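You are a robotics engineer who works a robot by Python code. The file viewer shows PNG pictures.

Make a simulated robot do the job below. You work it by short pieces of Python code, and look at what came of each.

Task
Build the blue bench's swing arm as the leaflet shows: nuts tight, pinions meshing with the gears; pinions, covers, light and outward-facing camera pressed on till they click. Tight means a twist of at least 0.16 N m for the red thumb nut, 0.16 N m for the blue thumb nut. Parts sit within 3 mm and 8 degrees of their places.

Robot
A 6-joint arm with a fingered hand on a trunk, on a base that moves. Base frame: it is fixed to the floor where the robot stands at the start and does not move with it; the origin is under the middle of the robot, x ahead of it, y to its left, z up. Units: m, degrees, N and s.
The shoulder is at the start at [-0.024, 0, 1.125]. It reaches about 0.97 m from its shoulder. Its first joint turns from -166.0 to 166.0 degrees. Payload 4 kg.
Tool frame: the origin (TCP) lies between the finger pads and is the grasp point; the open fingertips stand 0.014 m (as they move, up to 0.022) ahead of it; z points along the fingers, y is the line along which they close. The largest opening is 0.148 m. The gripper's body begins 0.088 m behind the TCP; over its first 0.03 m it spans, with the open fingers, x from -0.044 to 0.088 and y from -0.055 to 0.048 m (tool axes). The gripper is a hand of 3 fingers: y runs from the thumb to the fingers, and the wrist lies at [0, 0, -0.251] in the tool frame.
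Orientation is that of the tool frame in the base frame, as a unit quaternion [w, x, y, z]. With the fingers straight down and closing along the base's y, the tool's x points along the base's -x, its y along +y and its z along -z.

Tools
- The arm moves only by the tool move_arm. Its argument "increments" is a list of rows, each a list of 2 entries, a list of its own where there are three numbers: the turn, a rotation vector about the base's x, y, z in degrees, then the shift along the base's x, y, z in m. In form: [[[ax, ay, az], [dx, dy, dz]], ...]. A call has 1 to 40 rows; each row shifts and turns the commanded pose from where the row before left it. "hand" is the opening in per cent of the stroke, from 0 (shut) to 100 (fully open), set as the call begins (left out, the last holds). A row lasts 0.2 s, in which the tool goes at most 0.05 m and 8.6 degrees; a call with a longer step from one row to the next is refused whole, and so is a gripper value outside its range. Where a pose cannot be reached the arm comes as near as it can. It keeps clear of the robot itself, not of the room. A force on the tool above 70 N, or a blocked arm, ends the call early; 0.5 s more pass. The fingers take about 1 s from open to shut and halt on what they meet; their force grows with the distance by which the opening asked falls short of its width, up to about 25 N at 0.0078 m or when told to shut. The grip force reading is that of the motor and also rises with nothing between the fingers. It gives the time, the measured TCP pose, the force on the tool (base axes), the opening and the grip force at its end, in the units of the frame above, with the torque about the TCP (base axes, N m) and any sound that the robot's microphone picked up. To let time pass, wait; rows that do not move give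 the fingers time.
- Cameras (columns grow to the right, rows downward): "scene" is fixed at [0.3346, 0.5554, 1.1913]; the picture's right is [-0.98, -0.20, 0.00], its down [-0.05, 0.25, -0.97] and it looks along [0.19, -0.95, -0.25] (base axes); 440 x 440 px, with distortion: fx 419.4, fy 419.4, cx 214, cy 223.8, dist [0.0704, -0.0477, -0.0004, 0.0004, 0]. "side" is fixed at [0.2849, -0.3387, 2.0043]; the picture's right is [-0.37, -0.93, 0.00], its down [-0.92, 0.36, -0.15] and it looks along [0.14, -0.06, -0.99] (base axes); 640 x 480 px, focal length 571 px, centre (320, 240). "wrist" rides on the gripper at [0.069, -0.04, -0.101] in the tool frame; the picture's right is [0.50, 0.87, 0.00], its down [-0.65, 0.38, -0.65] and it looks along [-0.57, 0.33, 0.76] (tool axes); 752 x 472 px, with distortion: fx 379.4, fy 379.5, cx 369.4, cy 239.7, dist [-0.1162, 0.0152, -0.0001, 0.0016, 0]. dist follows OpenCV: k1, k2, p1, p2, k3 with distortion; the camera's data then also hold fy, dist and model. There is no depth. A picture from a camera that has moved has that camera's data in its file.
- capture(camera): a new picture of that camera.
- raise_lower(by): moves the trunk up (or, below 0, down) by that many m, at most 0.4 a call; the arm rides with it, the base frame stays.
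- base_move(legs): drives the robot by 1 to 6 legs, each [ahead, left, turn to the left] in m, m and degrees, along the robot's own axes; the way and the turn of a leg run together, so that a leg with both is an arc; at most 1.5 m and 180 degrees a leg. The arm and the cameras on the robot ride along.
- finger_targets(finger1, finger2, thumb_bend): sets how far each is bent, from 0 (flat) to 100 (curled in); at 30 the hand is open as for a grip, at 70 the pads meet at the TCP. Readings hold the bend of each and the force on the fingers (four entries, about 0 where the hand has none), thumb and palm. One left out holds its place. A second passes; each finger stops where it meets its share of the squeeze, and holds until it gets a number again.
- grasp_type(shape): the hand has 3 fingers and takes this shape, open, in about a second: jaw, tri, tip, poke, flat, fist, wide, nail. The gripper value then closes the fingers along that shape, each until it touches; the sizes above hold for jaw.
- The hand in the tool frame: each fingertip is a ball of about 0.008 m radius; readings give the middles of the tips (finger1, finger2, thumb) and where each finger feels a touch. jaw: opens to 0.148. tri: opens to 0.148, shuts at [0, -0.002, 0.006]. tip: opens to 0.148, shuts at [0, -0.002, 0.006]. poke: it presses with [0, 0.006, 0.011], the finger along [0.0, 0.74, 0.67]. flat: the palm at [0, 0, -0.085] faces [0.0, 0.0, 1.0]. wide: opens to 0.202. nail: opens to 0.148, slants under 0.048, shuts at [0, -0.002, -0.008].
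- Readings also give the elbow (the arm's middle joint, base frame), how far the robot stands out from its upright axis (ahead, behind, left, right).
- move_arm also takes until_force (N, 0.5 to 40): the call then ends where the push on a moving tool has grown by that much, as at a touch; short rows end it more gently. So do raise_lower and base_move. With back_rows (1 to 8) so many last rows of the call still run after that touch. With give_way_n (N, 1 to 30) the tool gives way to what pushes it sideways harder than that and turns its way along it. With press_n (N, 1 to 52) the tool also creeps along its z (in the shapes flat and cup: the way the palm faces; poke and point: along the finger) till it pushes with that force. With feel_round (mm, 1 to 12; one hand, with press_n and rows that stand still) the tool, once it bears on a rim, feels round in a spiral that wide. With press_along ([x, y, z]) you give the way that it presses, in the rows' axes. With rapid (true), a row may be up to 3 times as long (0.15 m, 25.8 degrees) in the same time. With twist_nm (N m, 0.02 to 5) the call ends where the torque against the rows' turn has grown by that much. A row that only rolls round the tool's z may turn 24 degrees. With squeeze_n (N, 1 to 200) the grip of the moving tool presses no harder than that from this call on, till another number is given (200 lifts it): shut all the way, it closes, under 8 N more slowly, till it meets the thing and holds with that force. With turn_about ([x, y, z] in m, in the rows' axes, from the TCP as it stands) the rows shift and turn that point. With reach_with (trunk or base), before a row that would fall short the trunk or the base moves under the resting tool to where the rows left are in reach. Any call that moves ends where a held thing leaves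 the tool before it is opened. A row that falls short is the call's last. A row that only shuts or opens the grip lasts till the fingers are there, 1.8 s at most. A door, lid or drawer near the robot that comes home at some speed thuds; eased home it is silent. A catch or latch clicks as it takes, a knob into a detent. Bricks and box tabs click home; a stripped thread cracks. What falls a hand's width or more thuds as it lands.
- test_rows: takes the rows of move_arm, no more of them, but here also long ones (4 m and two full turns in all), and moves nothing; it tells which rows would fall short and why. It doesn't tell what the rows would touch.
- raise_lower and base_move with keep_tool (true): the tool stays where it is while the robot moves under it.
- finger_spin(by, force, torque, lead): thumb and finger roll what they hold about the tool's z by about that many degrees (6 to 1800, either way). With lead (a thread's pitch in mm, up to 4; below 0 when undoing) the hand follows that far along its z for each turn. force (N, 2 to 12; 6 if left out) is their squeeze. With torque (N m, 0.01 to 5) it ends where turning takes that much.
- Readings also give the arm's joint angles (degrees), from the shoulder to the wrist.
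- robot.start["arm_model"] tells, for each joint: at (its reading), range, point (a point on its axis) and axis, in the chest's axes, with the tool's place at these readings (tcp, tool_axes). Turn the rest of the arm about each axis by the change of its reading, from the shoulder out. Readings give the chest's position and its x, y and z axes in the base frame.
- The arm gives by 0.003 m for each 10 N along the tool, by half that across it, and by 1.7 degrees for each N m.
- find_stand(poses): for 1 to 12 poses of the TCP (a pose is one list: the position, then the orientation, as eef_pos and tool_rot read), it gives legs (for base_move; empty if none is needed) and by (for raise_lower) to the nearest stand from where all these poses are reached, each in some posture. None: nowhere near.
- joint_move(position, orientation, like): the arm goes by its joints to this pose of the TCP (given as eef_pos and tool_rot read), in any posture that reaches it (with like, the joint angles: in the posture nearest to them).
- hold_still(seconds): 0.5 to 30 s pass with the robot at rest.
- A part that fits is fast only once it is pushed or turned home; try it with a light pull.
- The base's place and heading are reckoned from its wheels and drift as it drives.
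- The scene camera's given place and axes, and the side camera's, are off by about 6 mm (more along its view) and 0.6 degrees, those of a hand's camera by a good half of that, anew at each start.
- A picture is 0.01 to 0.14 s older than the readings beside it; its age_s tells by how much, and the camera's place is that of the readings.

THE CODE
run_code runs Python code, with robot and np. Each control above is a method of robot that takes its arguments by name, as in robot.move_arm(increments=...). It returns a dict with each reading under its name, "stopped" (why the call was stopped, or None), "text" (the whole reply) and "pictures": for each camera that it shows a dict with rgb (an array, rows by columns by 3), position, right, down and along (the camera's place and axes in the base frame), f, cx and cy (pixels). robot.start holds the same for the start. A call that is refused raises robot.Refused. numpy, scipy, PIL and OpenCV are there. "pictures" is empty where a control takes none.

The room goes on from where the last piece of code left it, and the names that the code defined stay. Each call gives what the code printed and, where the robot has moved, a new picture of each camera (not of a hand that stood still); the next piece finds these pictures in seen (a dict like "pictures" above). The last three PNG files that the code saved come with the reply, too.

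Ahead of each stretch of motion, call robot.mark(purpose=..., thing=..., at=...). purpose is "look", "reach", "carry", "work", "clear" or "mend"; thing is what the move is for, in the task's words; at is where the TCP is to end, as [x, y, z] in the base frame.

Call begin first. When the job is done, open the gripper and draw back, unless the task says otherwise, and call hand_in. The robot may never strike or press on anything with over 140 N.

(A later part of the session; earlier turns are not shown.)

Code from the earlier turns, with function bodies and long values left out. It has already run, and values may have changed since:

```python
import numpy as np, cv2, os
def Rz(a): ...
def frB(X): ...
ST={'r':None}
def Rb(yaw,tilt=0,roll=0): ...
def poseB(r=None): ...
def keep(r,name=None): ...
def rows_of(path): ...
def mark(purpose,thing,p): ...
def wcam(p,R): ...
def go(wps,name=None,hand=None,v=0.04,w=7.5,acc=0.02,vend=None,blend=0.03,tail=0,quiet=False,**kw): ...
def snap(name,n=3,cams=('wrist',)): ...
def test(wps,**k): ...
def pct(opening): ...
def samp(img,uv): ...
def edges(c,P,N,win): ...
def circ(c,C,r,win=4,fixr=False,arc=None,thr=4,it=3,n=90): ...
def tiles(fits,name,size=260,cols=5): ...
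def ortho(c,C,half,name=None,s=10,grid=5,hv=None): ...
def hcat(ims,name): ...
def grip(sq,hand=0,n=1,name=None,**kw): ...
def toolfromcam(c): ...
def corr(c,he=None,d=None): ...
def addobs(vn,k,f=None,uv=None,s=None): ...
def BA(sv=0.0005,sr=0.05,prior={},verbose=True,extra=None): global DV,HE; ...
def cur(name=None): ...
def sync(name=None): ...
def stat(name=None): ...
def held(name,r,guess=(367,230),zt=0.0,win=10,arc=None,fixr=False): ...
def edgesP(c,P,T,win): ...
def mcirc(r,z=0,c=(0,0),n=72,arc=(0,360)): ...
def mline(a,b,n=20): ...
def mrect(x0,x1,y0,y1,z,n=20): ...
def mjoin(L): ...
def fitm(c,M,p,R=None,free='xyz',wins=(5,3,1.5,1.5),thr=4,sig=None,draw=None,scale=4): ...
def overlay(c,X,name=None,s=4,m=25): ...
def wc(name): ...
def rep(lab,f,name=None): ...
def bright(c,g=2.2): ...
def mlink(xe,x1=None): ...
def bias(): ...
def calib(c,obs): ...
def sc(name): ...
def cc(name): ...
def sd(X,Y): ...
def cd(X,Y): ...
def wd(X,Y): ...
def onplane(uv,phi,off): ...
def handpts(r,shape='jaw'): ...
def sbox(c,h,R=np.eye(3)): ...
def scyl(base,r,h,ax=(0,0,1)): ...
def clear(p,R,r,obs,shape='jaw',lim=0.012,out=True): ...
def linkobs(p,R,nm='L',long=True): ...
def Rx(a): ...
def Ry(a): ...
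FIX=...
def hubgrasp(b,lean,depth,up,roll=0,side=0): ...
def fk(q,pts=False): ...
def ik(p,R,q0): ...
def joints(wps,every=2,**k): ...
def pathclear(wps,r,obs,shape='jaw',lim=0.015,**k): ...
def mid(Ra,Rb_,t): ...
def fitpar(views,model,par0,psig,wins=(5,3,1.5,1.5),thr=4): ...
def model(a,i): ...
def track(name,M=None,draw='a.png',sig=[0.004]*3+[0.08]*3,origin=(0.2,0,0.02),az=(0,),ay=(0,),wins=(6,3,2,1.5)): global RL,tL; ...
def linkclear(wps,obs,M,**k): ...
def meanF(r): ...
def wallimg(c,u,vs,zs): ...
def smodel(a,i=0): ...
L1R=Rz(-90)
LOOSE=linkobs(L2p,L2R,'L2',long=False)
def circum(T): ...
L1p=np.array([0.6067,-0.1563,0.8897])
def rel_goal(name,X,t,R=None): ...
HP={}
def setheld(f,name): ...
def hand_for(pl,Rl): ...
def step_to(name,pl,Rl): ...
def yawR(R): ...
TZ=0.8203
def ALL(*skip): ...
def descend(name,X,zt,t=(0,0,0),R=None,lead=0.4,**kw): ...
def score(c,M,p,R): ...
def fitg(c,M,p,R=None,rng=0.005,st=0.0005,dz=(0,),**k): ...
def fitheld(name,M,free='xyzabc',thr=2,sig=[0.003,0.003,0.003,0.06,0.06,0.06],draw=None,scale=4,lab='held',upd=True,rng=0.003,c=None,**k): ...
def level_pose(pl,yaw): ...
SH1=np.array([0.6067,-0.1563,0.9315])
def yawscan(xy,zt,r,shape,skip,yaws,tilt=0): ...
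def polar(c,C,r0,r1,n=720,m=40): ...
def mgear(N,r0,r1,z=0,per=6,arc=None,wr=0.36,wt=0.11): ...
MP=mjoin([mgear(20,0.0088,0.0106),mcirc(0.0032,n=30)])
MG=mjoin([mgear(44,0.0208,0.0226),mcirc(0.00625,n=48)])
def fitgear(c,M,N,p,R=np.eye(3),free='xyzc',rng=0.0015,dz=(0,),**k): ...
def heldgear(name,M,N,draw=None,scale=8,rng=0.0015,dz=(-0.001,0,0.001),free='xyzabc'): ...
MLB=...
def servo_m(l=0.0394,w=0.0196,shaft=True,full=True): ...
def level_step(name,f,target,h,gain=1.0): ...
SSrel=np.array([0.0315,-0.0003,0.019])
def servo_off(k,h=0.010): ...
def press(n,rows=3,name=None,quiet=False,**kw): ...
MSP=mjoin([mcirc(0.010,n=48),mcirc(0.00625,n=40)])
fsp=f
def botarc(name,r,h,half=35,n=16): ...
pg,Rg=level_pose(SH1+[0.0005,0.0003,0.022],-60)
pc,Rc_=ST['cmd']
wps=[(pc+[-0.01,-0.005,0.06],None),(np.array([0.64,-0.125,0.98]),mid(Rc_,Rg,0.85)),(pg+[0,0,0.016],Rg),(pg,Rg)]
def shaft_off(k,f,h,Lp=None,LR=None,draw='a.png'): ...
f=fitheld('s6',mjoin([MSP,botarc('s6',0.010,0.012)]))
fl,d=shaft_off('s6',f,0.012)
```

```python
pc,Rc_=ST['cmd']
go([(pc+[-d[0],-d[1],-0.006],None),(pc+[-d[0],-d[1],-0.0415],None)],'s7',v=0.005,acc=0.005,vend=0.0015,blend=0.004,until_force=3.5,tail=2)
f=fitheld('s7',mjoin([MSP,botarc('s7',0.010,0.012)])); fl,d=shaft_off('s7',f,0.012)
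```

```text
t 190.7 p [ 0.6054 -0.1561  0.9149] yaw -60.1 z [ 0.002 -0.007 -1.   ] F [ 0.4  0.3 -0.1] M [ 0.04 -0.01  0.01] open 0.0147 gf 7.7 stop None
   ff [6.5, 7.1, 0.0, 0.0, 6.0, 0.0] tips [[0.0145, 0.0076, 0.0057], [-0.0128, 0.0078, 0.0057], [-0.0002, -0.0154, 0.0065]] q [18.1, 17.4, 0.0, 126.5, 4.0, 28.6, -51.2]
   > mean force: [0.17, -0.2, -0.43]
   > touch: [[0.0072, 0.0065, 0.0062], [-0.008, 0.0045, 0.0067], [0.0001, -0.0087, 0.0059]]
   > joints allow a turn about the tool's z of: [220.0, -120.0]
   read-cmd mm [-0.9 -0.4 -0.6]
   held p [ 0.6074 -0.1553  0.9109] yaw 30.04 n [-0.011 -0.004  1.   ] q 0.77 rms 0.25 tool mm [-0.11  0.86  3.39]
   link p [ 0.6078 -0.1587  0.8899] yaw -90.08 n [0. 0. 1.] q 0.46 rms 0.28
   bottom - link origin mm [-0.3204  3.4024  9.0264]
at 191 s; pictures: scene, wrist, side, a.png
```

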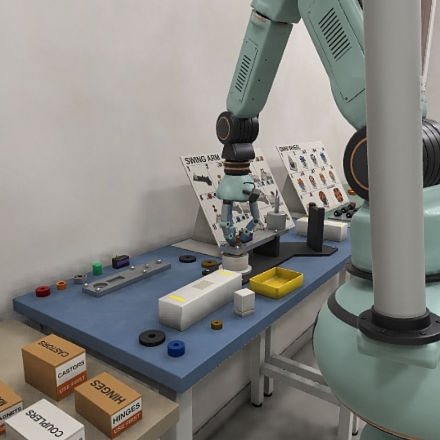

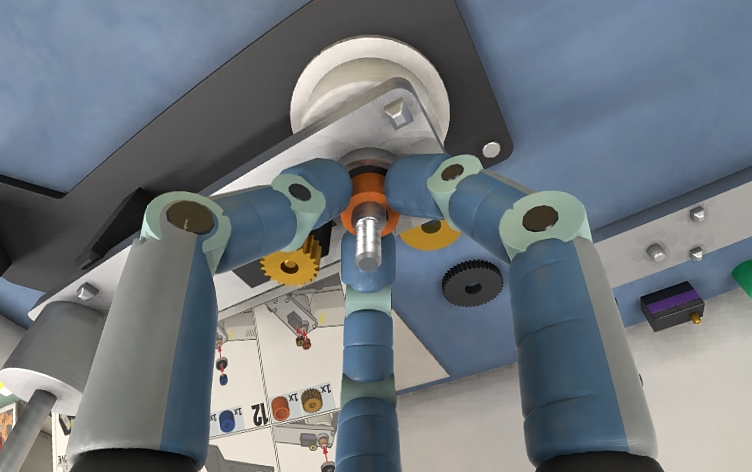

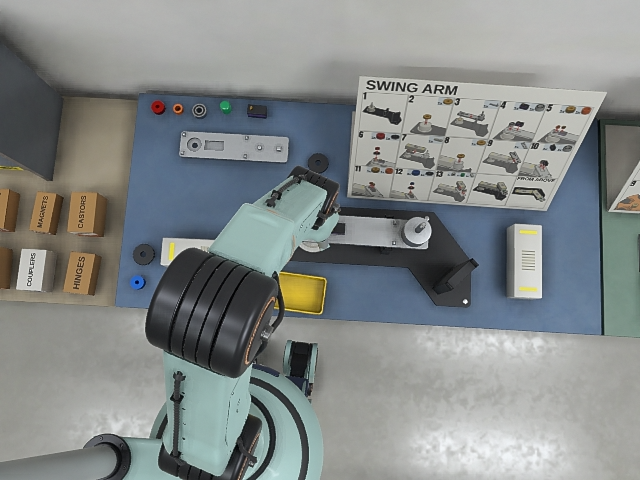

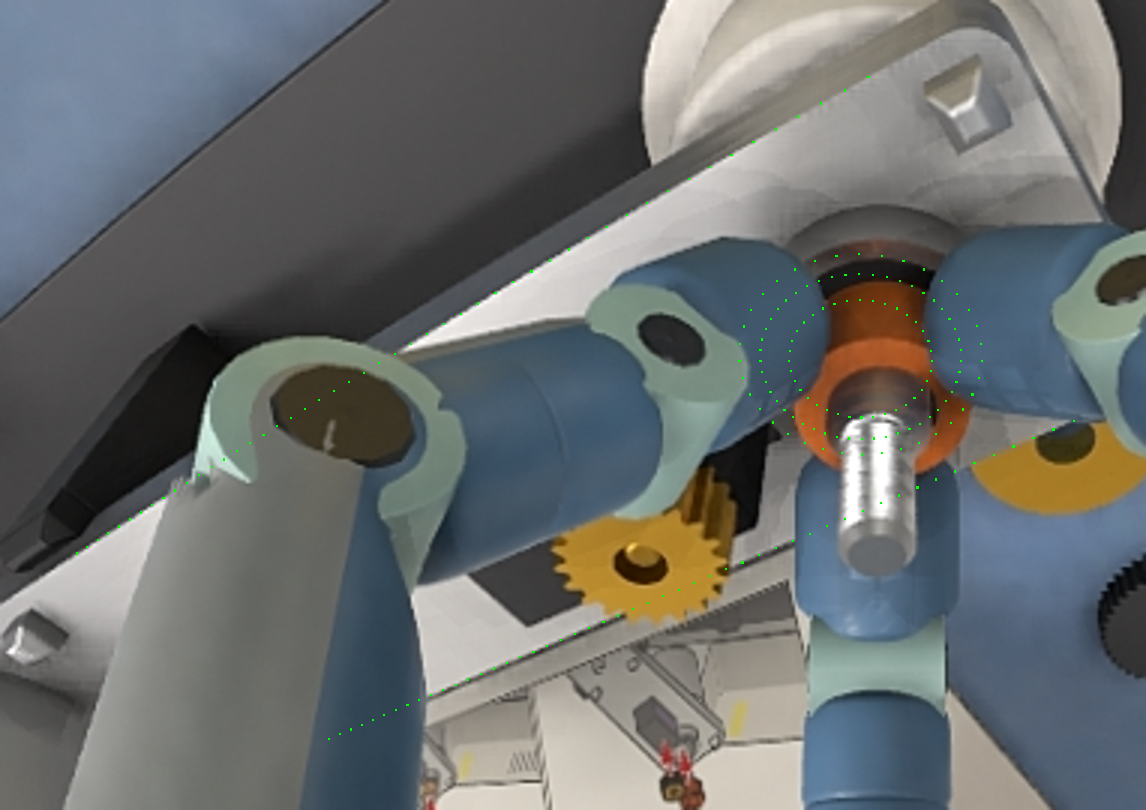

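```python
mark('clear','spacer',[0.6067,-0.1563,0.96])
grip(7,hand=pct(0.027),n=1,name='s8')
f=fitg(wc('s8'),MSP,[0.6074,-0.1555,0.9100],free='xyz',rng=0.002,dz=(-0.001,0,0.001)); rep('sp',f,'s8')
FIX['spA']=scyl([0.6067,-0.1563,0.8977],0.010,0.012); LOOSE.pop('sp2')
LOOSE['gearB']=scyl([0.7595,-0.1535,TZ],0.0226,0.008); LOOSE['washD']=scyl([0.6875,-0.1575,TZ],0.021,0.008)
yawscan((0.7595,-0.1535),0.821,0.034,'nail',['gearB'],range(-120,1,10))
print('place'); yawscan((0.6067,-0.1563),0.910,0.033,'nail',['spA','sh1'],range(-80,-39,10))
```

```text
t 191.7 p [ 0.6054 -0.1561  0.915 ] yaw -60.1 z [ 0.002 -0.007 -1.   ] F [-0.1  0.3 -0.9] M [-0.    0.01  0.  ] open 0.0259 gf 0.2 stop None
   ff [0.2, 0.0, 0.0, 0.0, 0.0, 0.0] tips [[0.019, 0.0106, 0.0064], [-0.0192, 0.0107, 0.0057], [0.0002, -0.021, 0.0058]] q [18.1, 17.4, 0.0, 126.5, 4.0, 28.6, -51.2]
   > mean force: [-0.02, -0.25, 0.07]
   > joints allow a turn about the tool's z of: [220.0, -120.0]
   sp p [ 0.6074 -0.1557  0.9096] yaw 0.00 n [0. 0. 1.] q 0.70 rms 0.26 tool mm [-0.44  0.69  4.67]
   -120 washD:thdist 10.5 leaf:body 18.2 L2plate:f1mid 26.7
   -110 washD:thdist 2.2 L2plate:f1mid 18.9 leaf:body 20.3
   -100 washD:thdist -2.6 L2plate:f1dist 12.3 leaf:body 24.1
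   -90 washD:thdist -4.3 L2plate:f1dist 6.9 leaf:body 25.0
   -80 washD:thdist -3.8 L2plate:f1dist 3.0 leaf:body 26.4
   -70 washD:thdist -1.6 L2plate:f1dist 0.7 leaf:body 25.0
   -60 L2plate:f1dist -0.1 washD:thdist 5.1 leaf:body 25.0
   -50 L2plate:f1dist 1.1 washD:thdist 13.8 leaf:thmid 16.4
   -40 leaf:thmid 7.4 L2plate:f1dist 8.0 washD:thdist 22.4
   -30 leaf:thmid 1.9 L2plate:f1dist 17.1 washD:thdist 29.9
   -20 leaf:thmid 5.3 L2plate:f1dist 26.5 washD:f1dist 27.3
   -10 leaf:thprox 14.0 washD:f1dist 19.3 L2plate:f1dist 34.9
   0 washD:f1dist 10.5 leaf:body 18.2 L2plate:f2mid 26.7
place
   -80 pinA:f2tip 3.3 servo1:f2tip 5.6 servo1s:f2tip 11.0
   -70 pinA:f2tip 8.5 servo1:f2tip 9.2 servo1s:f2tip 16.3
   -60 servo1:thtip 13.0 pinA:thtip 13.6 brgA:f1tip 18.1
   -50 pinA:thtip 8.5 servo1:thtip 9.2 servo1s:thtip 16.3
   -40 pinA:thtip 3.3 servo1:thtip 5.6 servo1s:thtip 11.0
at 192 s; pictures: scene, wrist, side
```

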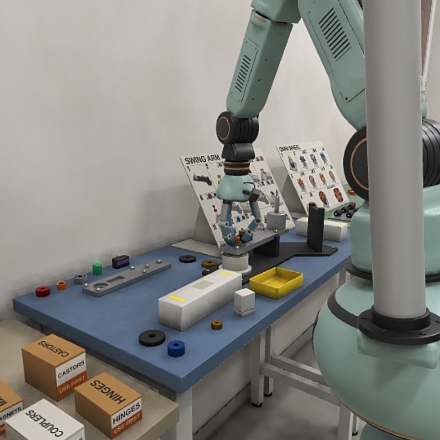

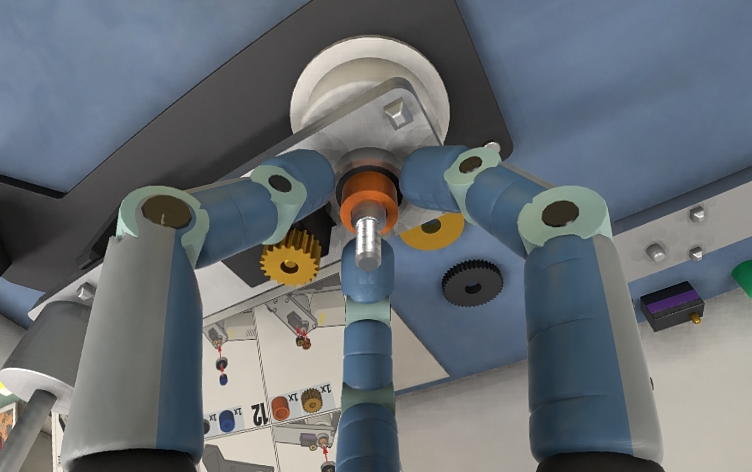

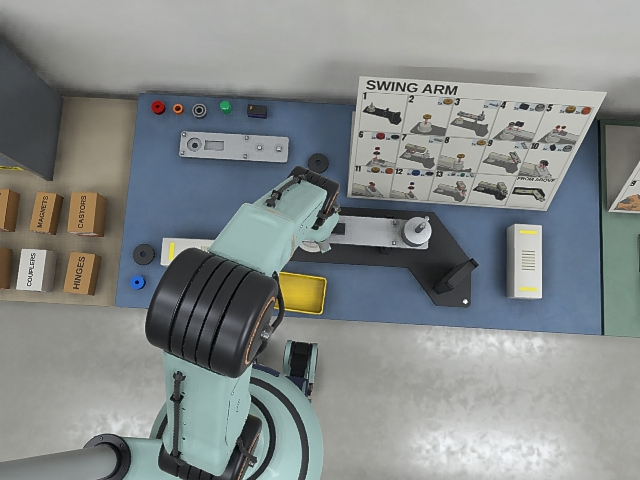

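```python
ST['cmd']=((cur('s8')[0]+poseB()[0])/2,ST['cmd'][1]); pc,Rc_=ST['cmd']
top=np.array([0.625,-0.150,0.966])
wps1=[(pc+[0,0,0.036],None),(top,Rb(-56))]
pathclear(wps1,0.0215,ALL('spA','brgA'),lim=0.012)
clear(top,Rb(-56),0.082,ALL(),'nail',lim=0.03)
sv=ST['cmd']; ST['cmd']=(top,Rb(-56))
hov=np.array([0.7595,-0.1525,0.855])
wps2=[(np.array([0.735,-0.135,0.93]),Rb(-44)),(hov+[0,0.003,0.03],Rb(-43)),(hov,Rb(-43))]
pathclear(wps2,0.034,ALL(),'nail',lim=0.025); print(); pathclear(wps2[:1],0.07,ALL(),'nail',lim=0.025); ST['cmd']=sv
```

```text
path servo1 f2tip 5.8 [ 0.606 -0.156  0.915]
   path sh1 f1tip 7.2 [ 0.606 -0.156  0.915]
   path pinA f2tip 8.8 [ 0.606 -0.156  0.92 ]
   path L1plate f1tip 10.5 [ 0.606 -0.156  0.915]
   clr 
   path leaf thmid 17.4 [ 0.76  -0.152  0.855]

   path pinA thtip 18.9 [ 0.681 -0.142  0.948]
   path servo1s thtip 22.5 [ 0.674 -0.143  0.95 ]
   path sh1 thtip 24.1 [ 0.666 -0.144  0.952]
at 192 s; pictures: none, as the robot has not moved
```

```python
go(wps1,v=0.03,acc=0.015,blend=0.012,quiet=True)
mark('reach','gear',[0.7595,-0.1535,0.821])
r=robot.grasp_type(shape='nail'); keep(r)
go(wps2,'e1',hand=pct(0.052),squeeze_n=12,v=0.035,acc=0.015,blend=0.03)
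c=wc('e1'); stat('e1')
fg=fitgear(c,MG,44,[0.7595,-0.1535,TZ+0.008],rng=0.004,free='xyzc',draw='a.png',scale=6); rep('gear',fg,'e1')
```

```text
t 196.4 p [ 0.7583 -0.1536  0.8552] yaw -42.9 z [ 0.  0. -1.] F [0.5 0.  1. ] M [ 0.02 -0.01 -0.01] open 0.0518 gf 0.1 stop None
   ff [0.1, 0.1, 0.0, 0.0, 0.0, 0.0] tips [[0.0268, 0.0154, -0.0055], [-0.027, 0.0152, -0.0073], [-0.0008, -0.0336, -0.0039]] q [12.8, 39.0, 0.0, 95.9, 2.7, 37.7, -61.7]
   > joints allow a turn about the tool's z of: [230.0, -110.0]
   read-cmd mm [-1.2 -1.1  0.2]
   cam-pose [ 0.7593 -0.152   0.8538] yaw -42.98 z [-0.0012 -0.0013 -1.    ]
   gear p [ 0.7592 -0.1544  0.8265] yaw -1.22 n [0. 0. 1.] q 0.95 rms 0.27 tool mm [-1.61 -1.81 27.3 ]
at 196 s; pictures: scene, wrist, side, a.png
```

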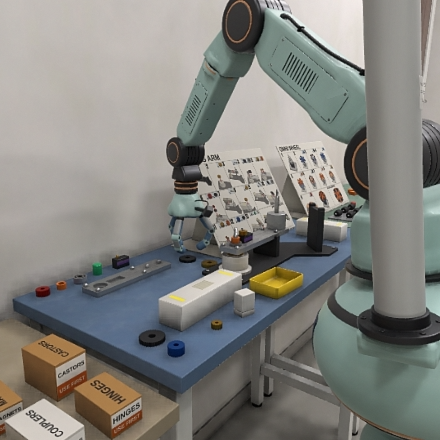

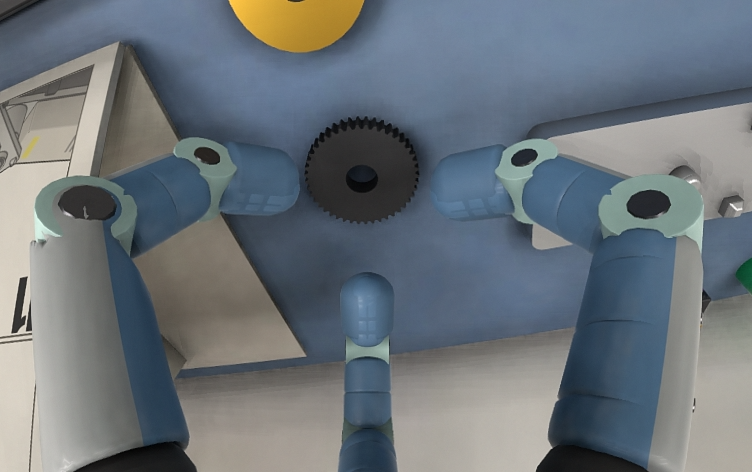

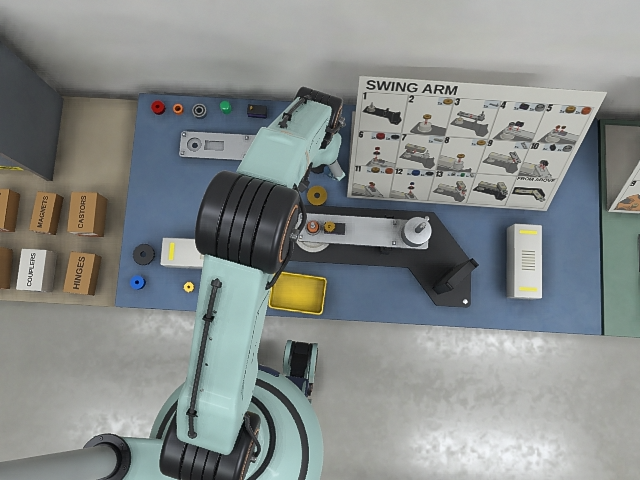

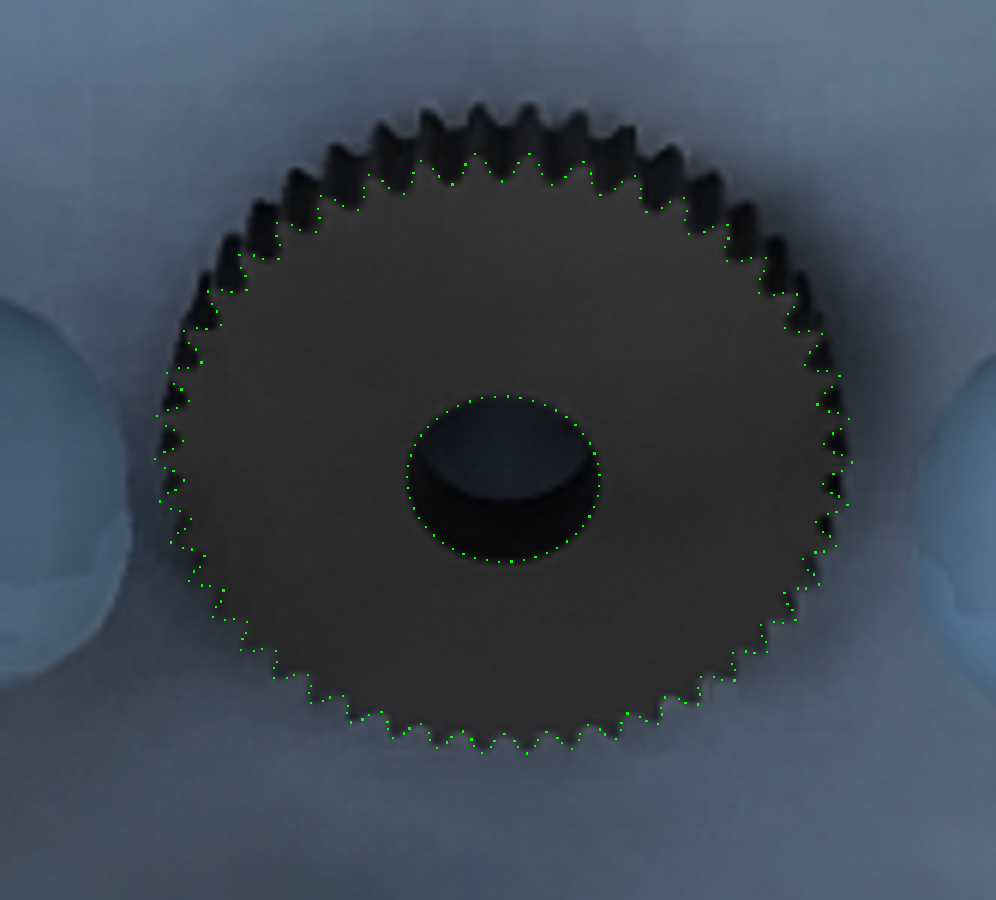

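```python
wps=descend('e1',fg['p'],fg['p'][2]-0.008+0.0015,t=(0,-0.0008,-0.008))
pathclear(wps,0.032,ALL('gearB','bench'),'nail',lim=0.015)
r=go(wps,'e2',v=0.006,acc=0.005,vend=0.001,blend=0.008,until_force=4)
f=fitgear(wc('e2'),MG,44,fg['p'],fg['R'],rng=0.003,dz=(-0.002,0,0.002)); rep('gear',f,'e2'); setheld(f,'e2')
press(4,4,'e3')
f=heldgear('e3',MG,44,'a.png',scale=5)
```

```text
path L2plate f1dist 6.9 [ 0.76  -0.154  0.821]
   path leaf thmid 9.4 [ 0.76  -0.154  0.821]
t 198.4 p [ 0.7601 -0.1544  0.8227] yaw -42.9 z [ 0.  0. -1.] F [0.2 0.2 2.2] M [-0.01  0.    0.  ] open 0.0515 gf 0.0 stop None
   ff [1.0, 0.7, 0.1, 0.0, 1.4, 0.0] tips [[0.0289, 0.0168, -0.0064], [-0.0288, 0.0166, -0.0055], [0.0004, -0.0337, -0.0058]] q [12.8, 42.9, 0.0, 94.9, 2.9, 34.8, -61.9]
   > touch: [[0.0271, 0.0135, 0.003], [-0.0257, 0.0142, 0.0029], [0.0002, -0.0303, 0.0029]]
   > joints allow a turn about the tool's z of: [230.0, -110.0]
   read-cmd mm [ 0.1 -0.1  1.5]
   gear p [ 0.7596 -0.155   0.8276] yaw -1.31 n [0. 0. 1.] q 0.92 rms 0.28 tool mm [ 0.59 -1.59 -4.9 ]
t 199.6 p [ 0.7602 -0.1544  0.8223] yaw -43.0 z [ 0.002 -0.002 -1.   ] F [ 0.7 -0.3  3.2] M [-0.01 -0.03  0.  ] open 0.0512 gf 0.1 stop None
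   ff [1.2, 1.6, 0.0, 0.0, 0.7, 0.1] tips [[0.0289, 0.0168, -0.0064], [-0.0288, 0.0166, -0.0055], [0.0004, -0.0337, -0.0058]] q [12.8, 42.9, 0.0, 94.9, 2.9, 34.8, -61.9]
   > mean force: [0.13, 0.29, 3.16]
   > touch: [[0.0263, 0.0147, 0.0023], [-0.0259, 0.0163, 0.0019], [0.0007, -0.0296, 0.0023]]
   > joints allow a turn about the tool's z of: [230.0, -110.0]
   held p [ 0.7597 -0.155   0.8276] yaw -1.36 n [0.004 0.    1.   ] q 0.92 rms 0.30 tool mm [ 0.49 -1.62 -5.3 ]
at 200 s; pictures: scene, wrist, side, a.png
```

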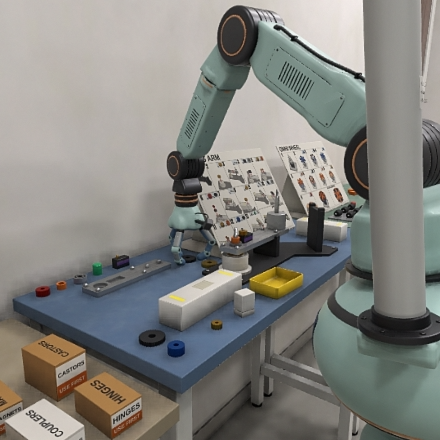

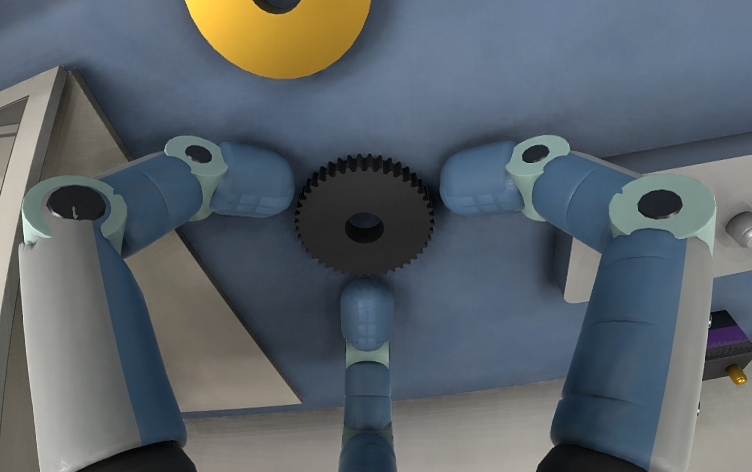

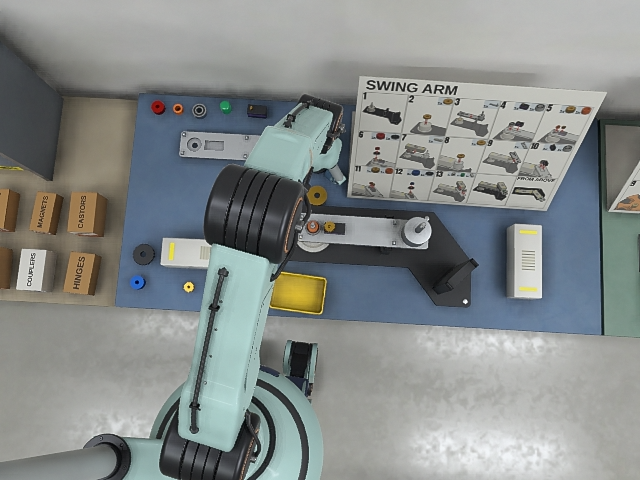

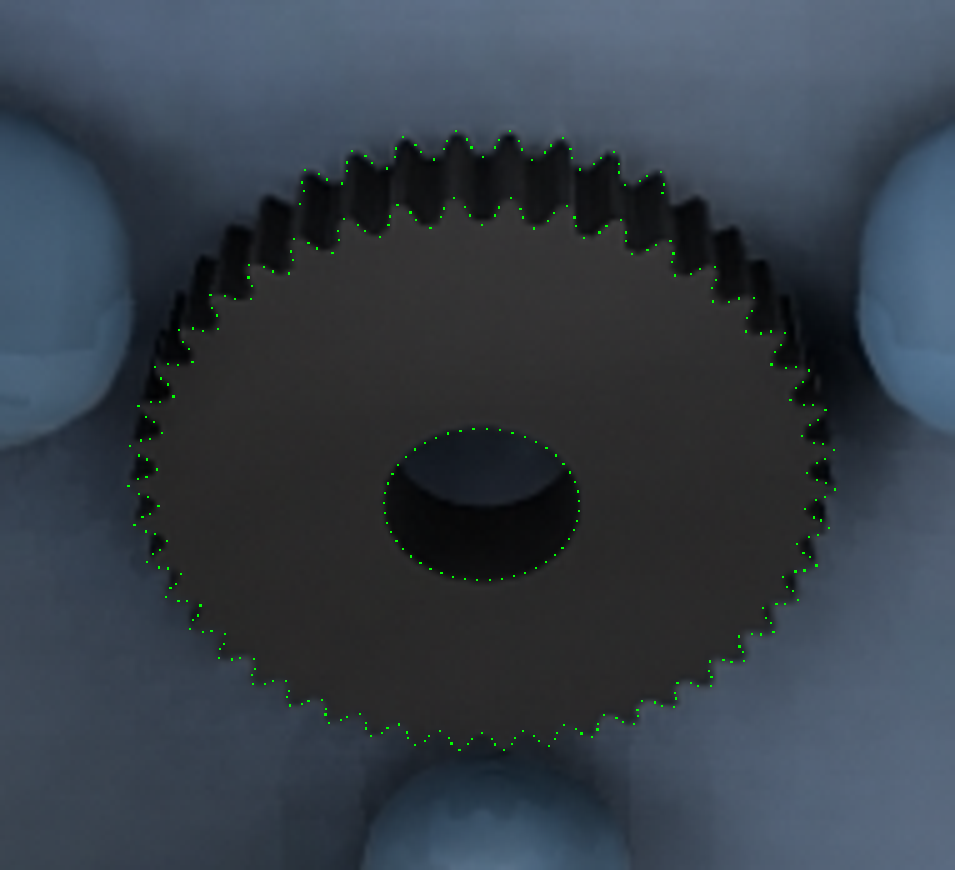

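```python
press(4,3,'e4',hand=0,squeeze_n=5)
press(8,8,'e5')
f=heldgear('e5',MG,44,'a.png',scale=5,dz=(-0.003,-0.002,-0.001,0,0.001,0.002))
```

```text
t 200.7 p [ 0.7605 -0.1541  0.82  ] yaw -42.9 z [ 0.  0. -1.] F [-0.3 -0.3  0.4] M [ 0.   -0.01 -0.01] open 0.0431 gf 5.6 stop None
   ff [2.4, 2.5, 0.0, 0.0, 1.7, 0.1] tips [[0.0225, 0.0121, -0.0085], [-0.0235, 0.0137, -0.0097], [-0.0003, -0.0297, -0.0083]] q [12.8, 43.1, 0.0, 94.9, 2.9, 34.6, -61.9]
   > mean force: [-0.02, 0.4, 0.37]
   > touch: [[0.0167, 0.0078, -0.0078], [-0.0167, 0.01, -0.0078], [-0.0012, -0.0239, -0.008]]
   > joints allow a turn about the tool's z of: [230.0, -110.0]
t 202.5 p [ 0.7606 -0.1556  0.8182] yaw -42.9 z [ 0.002 -0.002 -1.   ] F [0.2 1.9 7.4] M [0.   0.04 0.  ] open 0.0428 gf 5.4 stop None
   ff [6.4, 4.9, 0.1, 0.0, 5.3, 0.0] tips [[0.0225, 0.0121, -0.0085], [-0.0217, 0.0112, -0.0091], [0.0003, -0.0297, -0.0087]] q [12.8, 43.4, 0.0, 94.7, 2.9, 34.4, -61.9]
   > mean force: [-0.64, 0.62, 6.57]
   > touch: [[0.0185, 0.009, -0.0073], [-0.0168, 0.0098, -0.0086], [0.0, -0.0254, -0.0064]]
   > joints allow a turn about the tool's z of: [230.0, -110.0]
   held p [ 0.7589 -0.1552  0.8264] yaw -5.67 n [ 0.001 -0.001  1.   ] q 0.79 rms 0.31 tool mm [-0.17 -3.18 -8.95]
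at 203 s; pictures: scene, wrist, side, a.png
```

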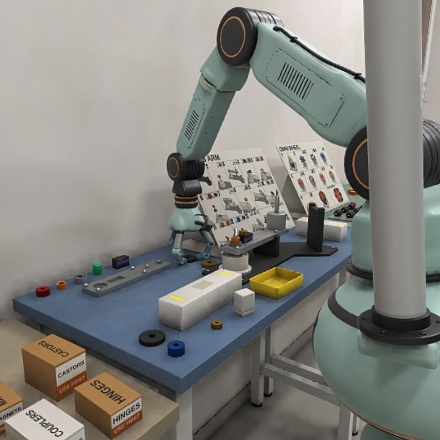

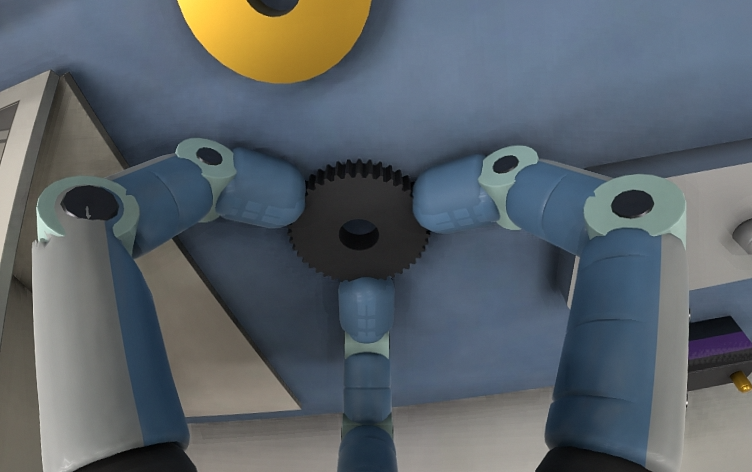

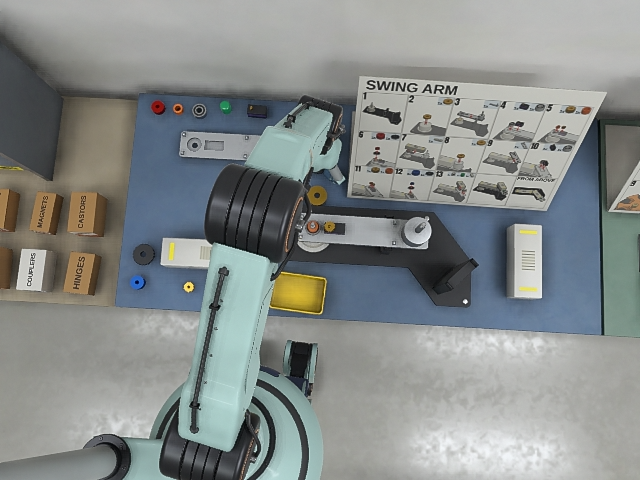

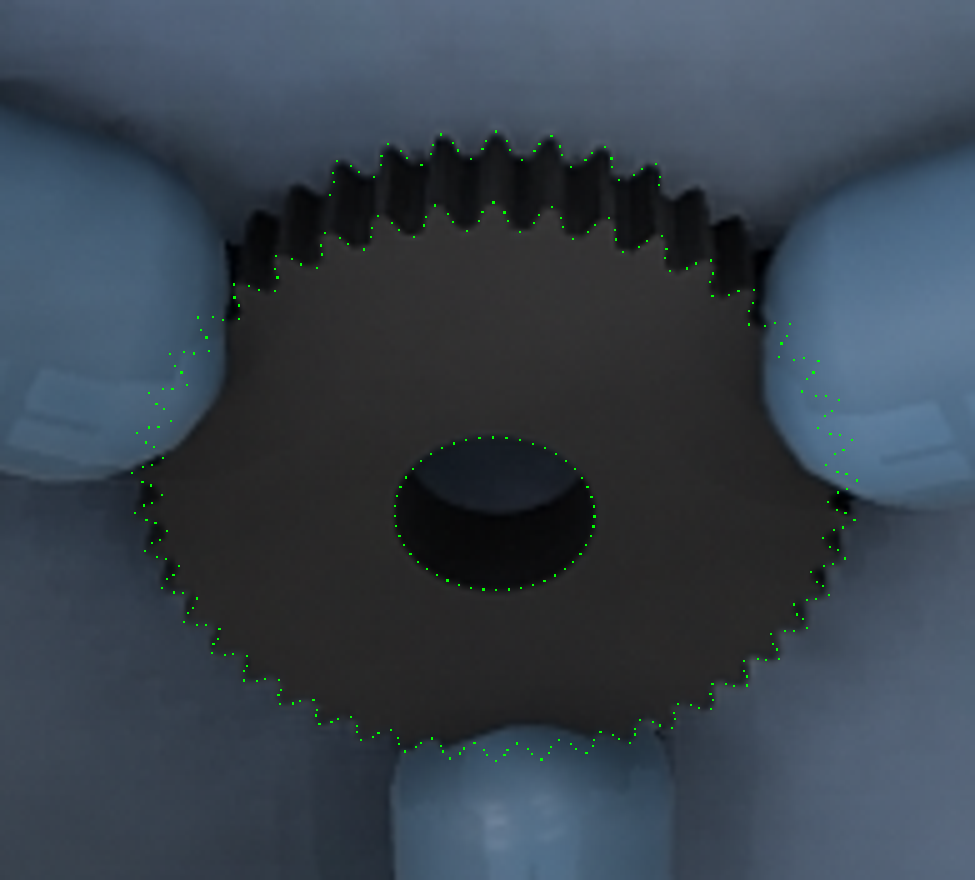

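```python
mark('carry','gear',[0.6067,-0.1563,0.910])
go([(ST['cmd'][0]+[0,0.001,0.026],None)],'e6',v=0.008,acc=0.008,squeeze_n=6)
f=heldgear('e6',MG,44,'a.png',scale=5,dz=(-0.001,0,0.001,0.002))
ST['cmd']=((cur('e6')[0]+poseB()[0])/2,ST['cmd'][1])
def mesh_yaw(yp,line=-90.0):
    "gear tooth direction that meshes with a pinion whose tooth points along yp; line: direction from gear to pinion"
    gap=(yp+9-(line+180)+9)%18-9
    return line-gap*20/44
def wrap(a,p): return (a+p/2)%p-p/2
want=mesh_yaw(-26.13,-90.5); pg,Rg=level_pose(SH1+[0.0005,0.0003,0.018],-60)
dy=wrap(want-yawR(Rg@HP['R']),360/44); pg,Rg=level_pose(SH1+[0.0005,0.0003,0.018],-60+dy); print(want,dy,pg,Rg[:,2])
pc,Rc_=ST['cmd']
wps=[(pc+[-0.008,0.006,0.05],None),(np.array([0.68,-0.14,0.955]),mid(Rc_,Rg,0.7)),(pg+[0,0,0.016],Rg),(pg,Rg)]
pathclear(wps,0.029,ALL('gearB'),'nail',lim=0.02)
```

```text
t 203.8 p [ 0.7596 -0.1544  0.8408] yaw -42.9 z [ 0.002 -0.002 -1.   ] F [-0.5 -0.4  0.1] M [ 0.02 -0.   -0.04] open 0.0426 gf 6.0 stop None
   ff [3.8, 4.2, 0.0, 0.0, 3.1, 0.0] tips [[0.0225, 0.0121, -0.0085], [-0.0217, 0.0112, -0.0091], [0.0003, -0.0297, -0.0087]] q [12.7, 40.6, 0.0, 95.5, 2.8, 36.4, -61.7]
   > touch: [[0.0176, 0.0077, -0.008], [-0.017, 0.0095, -0.0087], [-0.001, -0.0241, -0.0072]]
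   > joints allow a turn about the tool's z of: [230.0, -110.0]
   read-cmd mm [-1.2 -1.2 -0.8]
   held p [ 0.76   -0.1561  0.8493] yaw -5.89 n [0.006 0.001 1.   ] q 0.82 rms 0.32 tool mm [-0.19 -3.39 -7.72]
-91.12272727272727 -2.749898712652379 [ 0.6102 -0.1543  0.9418] [ 0.0062 -0.0036 -1.    ]
   path leaf thmid 12.4 [ 0.761 -0.154  0.841]
   path sh1 thtip 18.5 [ 0.61  -0.154  0.942]
at 204 s; pictures: scene, wrist, side, a.png
```

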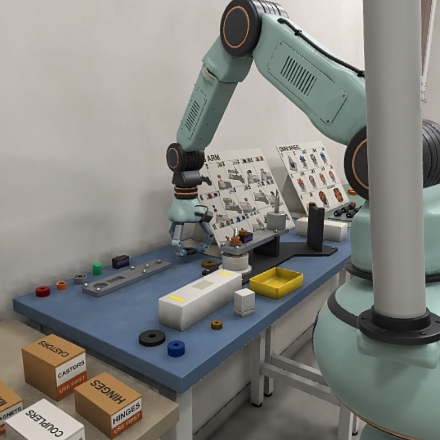

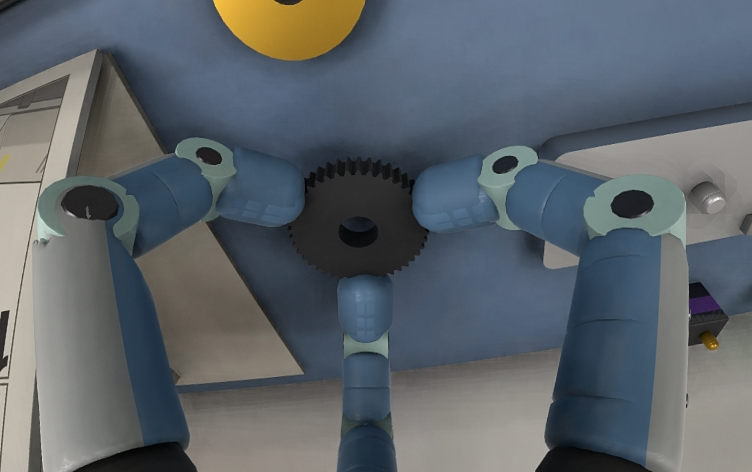

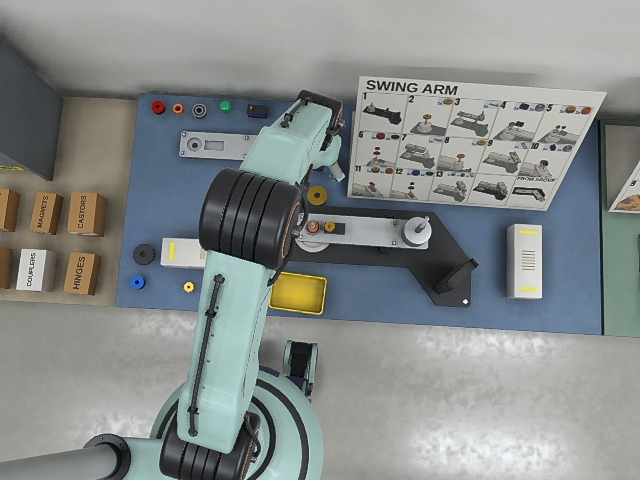

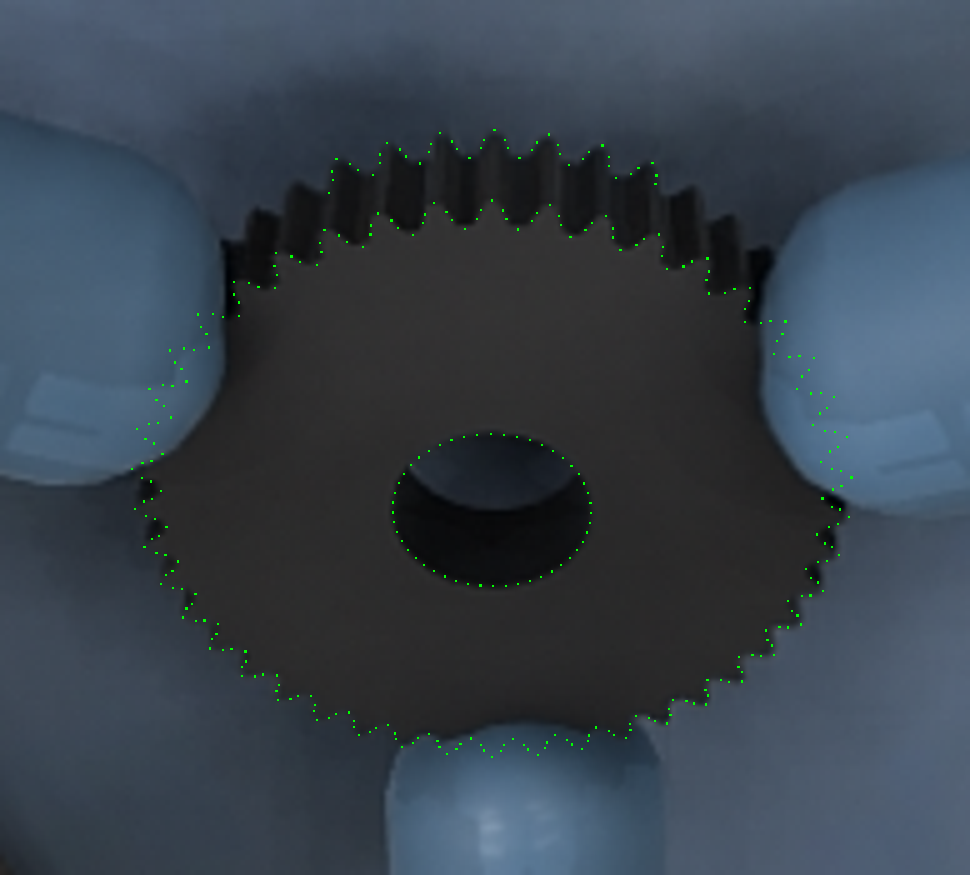

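```python
go(wps,'e7',v=0.035,acc=0.012,blend=0.03)
f=heldgear('e7',MG,44)
MLS=mjoin([mline((-0.024,0.028,0),(0.14,0.028,0),50),mline((-0.024,-0.028,0),(0.14,-0.028,0),50),mline((-0.030,-0.021,0),(-0.030,0.021,0),24),mcirc(0.0124,0.008,n=36),mcirc(0.015,0.008,n=36),mcirc(0.010,0.020,n=36),mcirc(0.010,0.008,n=24)])
def shaft_off(k,f,h,Lp=None,LR=None,draw='a.png',M=None):
    fl=fitg(wc(k),M or MLS,L1p if Lp is None else Lp,L1R if LR is None else LR,rng=0.003,dz=(-0.001,0,0.001),free='xyzc',thr=3,draw=draw,scale=3); rep('link',fl)
    d=f['p']-h*f['R'][:,2]-fl['p']; print('   bottom - link origin mm',d*1000); return fl,d
fl,d=shaft_off('e7',f,0.008); print('phase err',wrap(want-yawR(f['R']),360/44))
```

```text
t 206.4 p [ 0.6099 -0.1555  0.9411] yaw -62.6 z [ 0.01  -0.001 -1.   ] F [0.4 0.5 0.3] M [0.02 0.01 0.  ] open 0.0425 gf 6.3 stop None
   ff [3.6, 4.2, 0.1, 0.0, 3.1, 0.1] tips [[0.0225, 0.0121, -0.0085], [-0.0217, 0.0112, -0.0091], [0.0003, -0.0297, -0.0087]] q [18.2, 14.1, 0.0, 125.5, 4.4, 32.7, -49.0]
   > touch: [[0.0167, 0.0089, -0.0086], [-0.0165, 0.0098, -0.0081], [-0.001, -0.0237, -0.0082]]
   > joints allow a turn about the tool's z of: [220.0, -120.0]
   read-cmd mm [-0.2 -1.2 -0.7]
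   held p [ 0.6072 -0.1564  0.9486] yaw -25.46 n [-0.    -0.004  1.   ] q 0.82 rms 0.32 tool mm [-0.23 -3.4  -7.73]
   link p [ 0.6085 -0.1562  0.8894] yaw -89.66 n [0. 0. 1.] q 0.55 rms 0.28
   bottom - link origin mm [-1.2774 -0.1325 51.1806]
phase err -0.21156432194962083
at 206 s; pictures: scene, wrist, side, a.png
```

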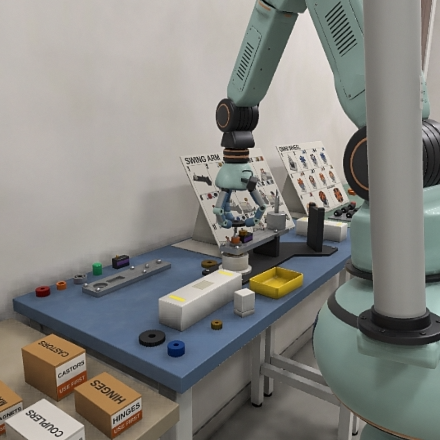

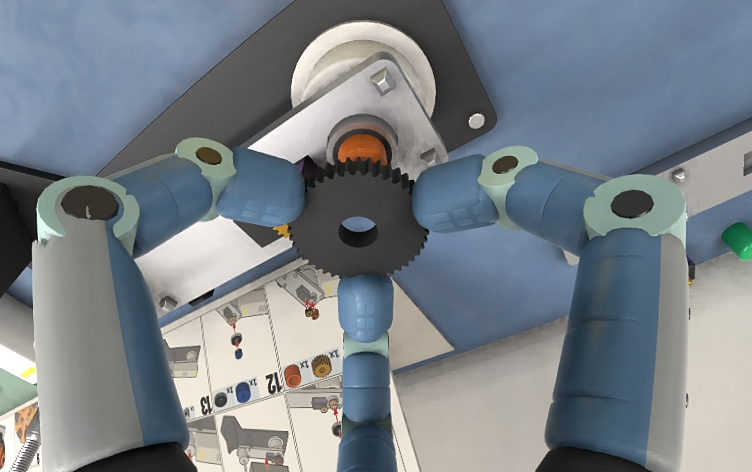

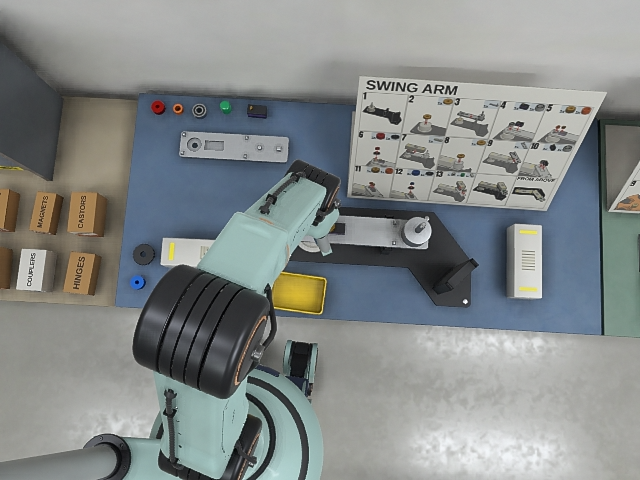

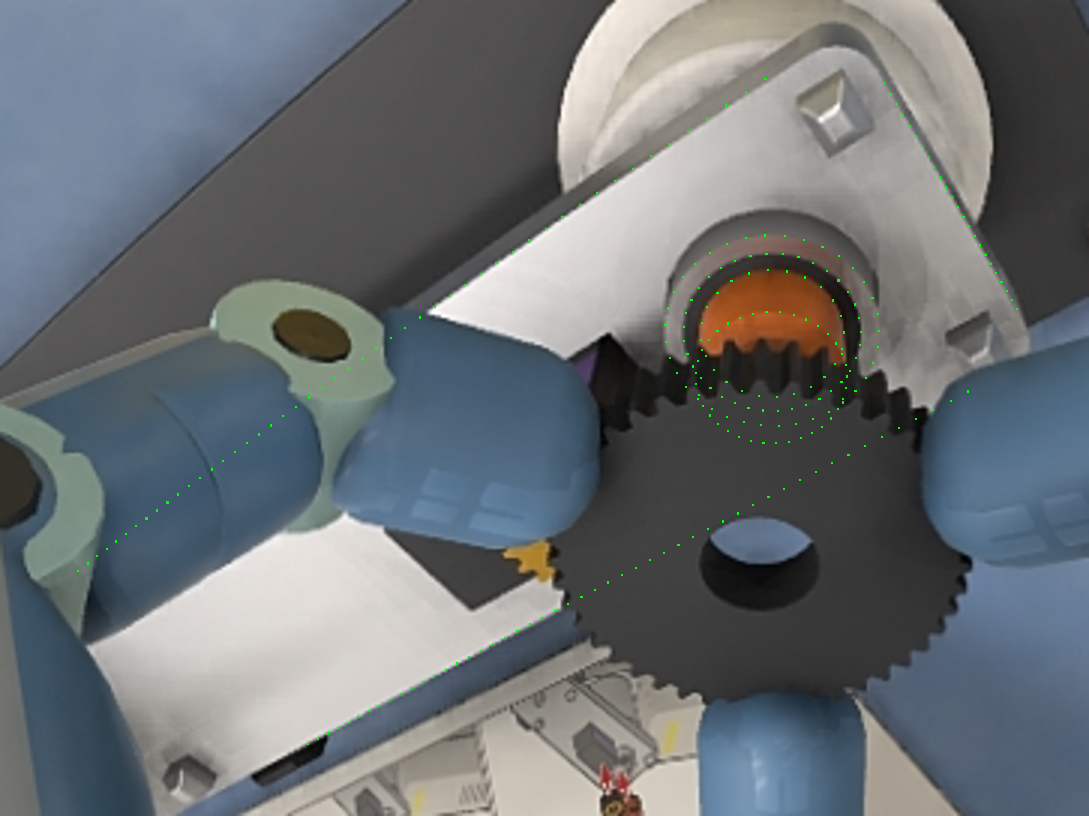

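```python
pc,Rc_=ST['cmd']
go([(pc+[-d[0],-d[1],-0.006],None),(pc+[-d[0],-d[1],-0.0198],None)],'e8',v=0.006,acc=0.005,blend=0.004,until_force=3.5)
f=heldgear('e8',MG,44); fl,d=shaft_off('e8',f,0.008)
c=wc('e8')
fp=fitgear(c,MP,20,fl['p']+fl['R']@SSrel+[0,0,0.010],Rz(-26.13),free='xyc',rng=0.001,draw='b.png',scale=8); rep('pinion',fp); print(fl['R'].T@(fp['p']-fl['p'])*1000)
ft=circ(c,fl['p']+[0,0,0.0418],0.003,win=2); print('shaft top',ft['C'],ft['r'],ft['q'])
```

```text
t 207.7 p [ 0.6121 -0.1543  0.9221] yaw -62.6 z [ 0.008 -0.003 -1.   ] F [ 0.5 -0.6  0.7] M [-0.02  0.02 -0.04] open 0.0425 gf 6.6 stop None
   ff [4.1, 3.8, 0.1, 0.0, 2.8, 0.0] tips [[0.0216, 0.0105, -0.0088], [-0.0217, 0.0112, -0.0091], [-0.0007, -0.0303, -0.0083]] q [17.9, 16.7, 0.0, 125.6, 4.7, 30.0, -49.0]
   > touch: [[0.0159, 0.0087, -0.008], [-0.0173, 0.0093, -0.0076], [-0.0013, -0.0248, -0.0067]]
   > joints allow a turn about the tool's z of: [220.0, -120.0]
   read-cmd mm [ 0.7 -0.1  0.1]
   held p [ 0.6096 -0.1557  0.9304] yaw -25.05 n [-0.027 -0.013  1.   ] q 0.74 rms 0.30 tool mm [-0.23 -3.91 -7.34]
   link p [ 0.6087 -0.1561  0.8899] yaw -89.72 n [0. 0. 1.] q 0.42 rms 0.32
   bottom - link origin mm [ 1.1472  0.498  32.482 ]
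   pinion p [ 0.6087 -0.1895  0.9189] yaw -25.58 n [0. 0. 1.] q 0.59 rms 0.28
[33.4052 -0.144  29.    ]
shaft top [ 0.6085 -0.1564  0.9317] 0.003125752115174375 0.4222222222222222
at 208 s; pictures: scene, wrist, side, a.png, b.png
```

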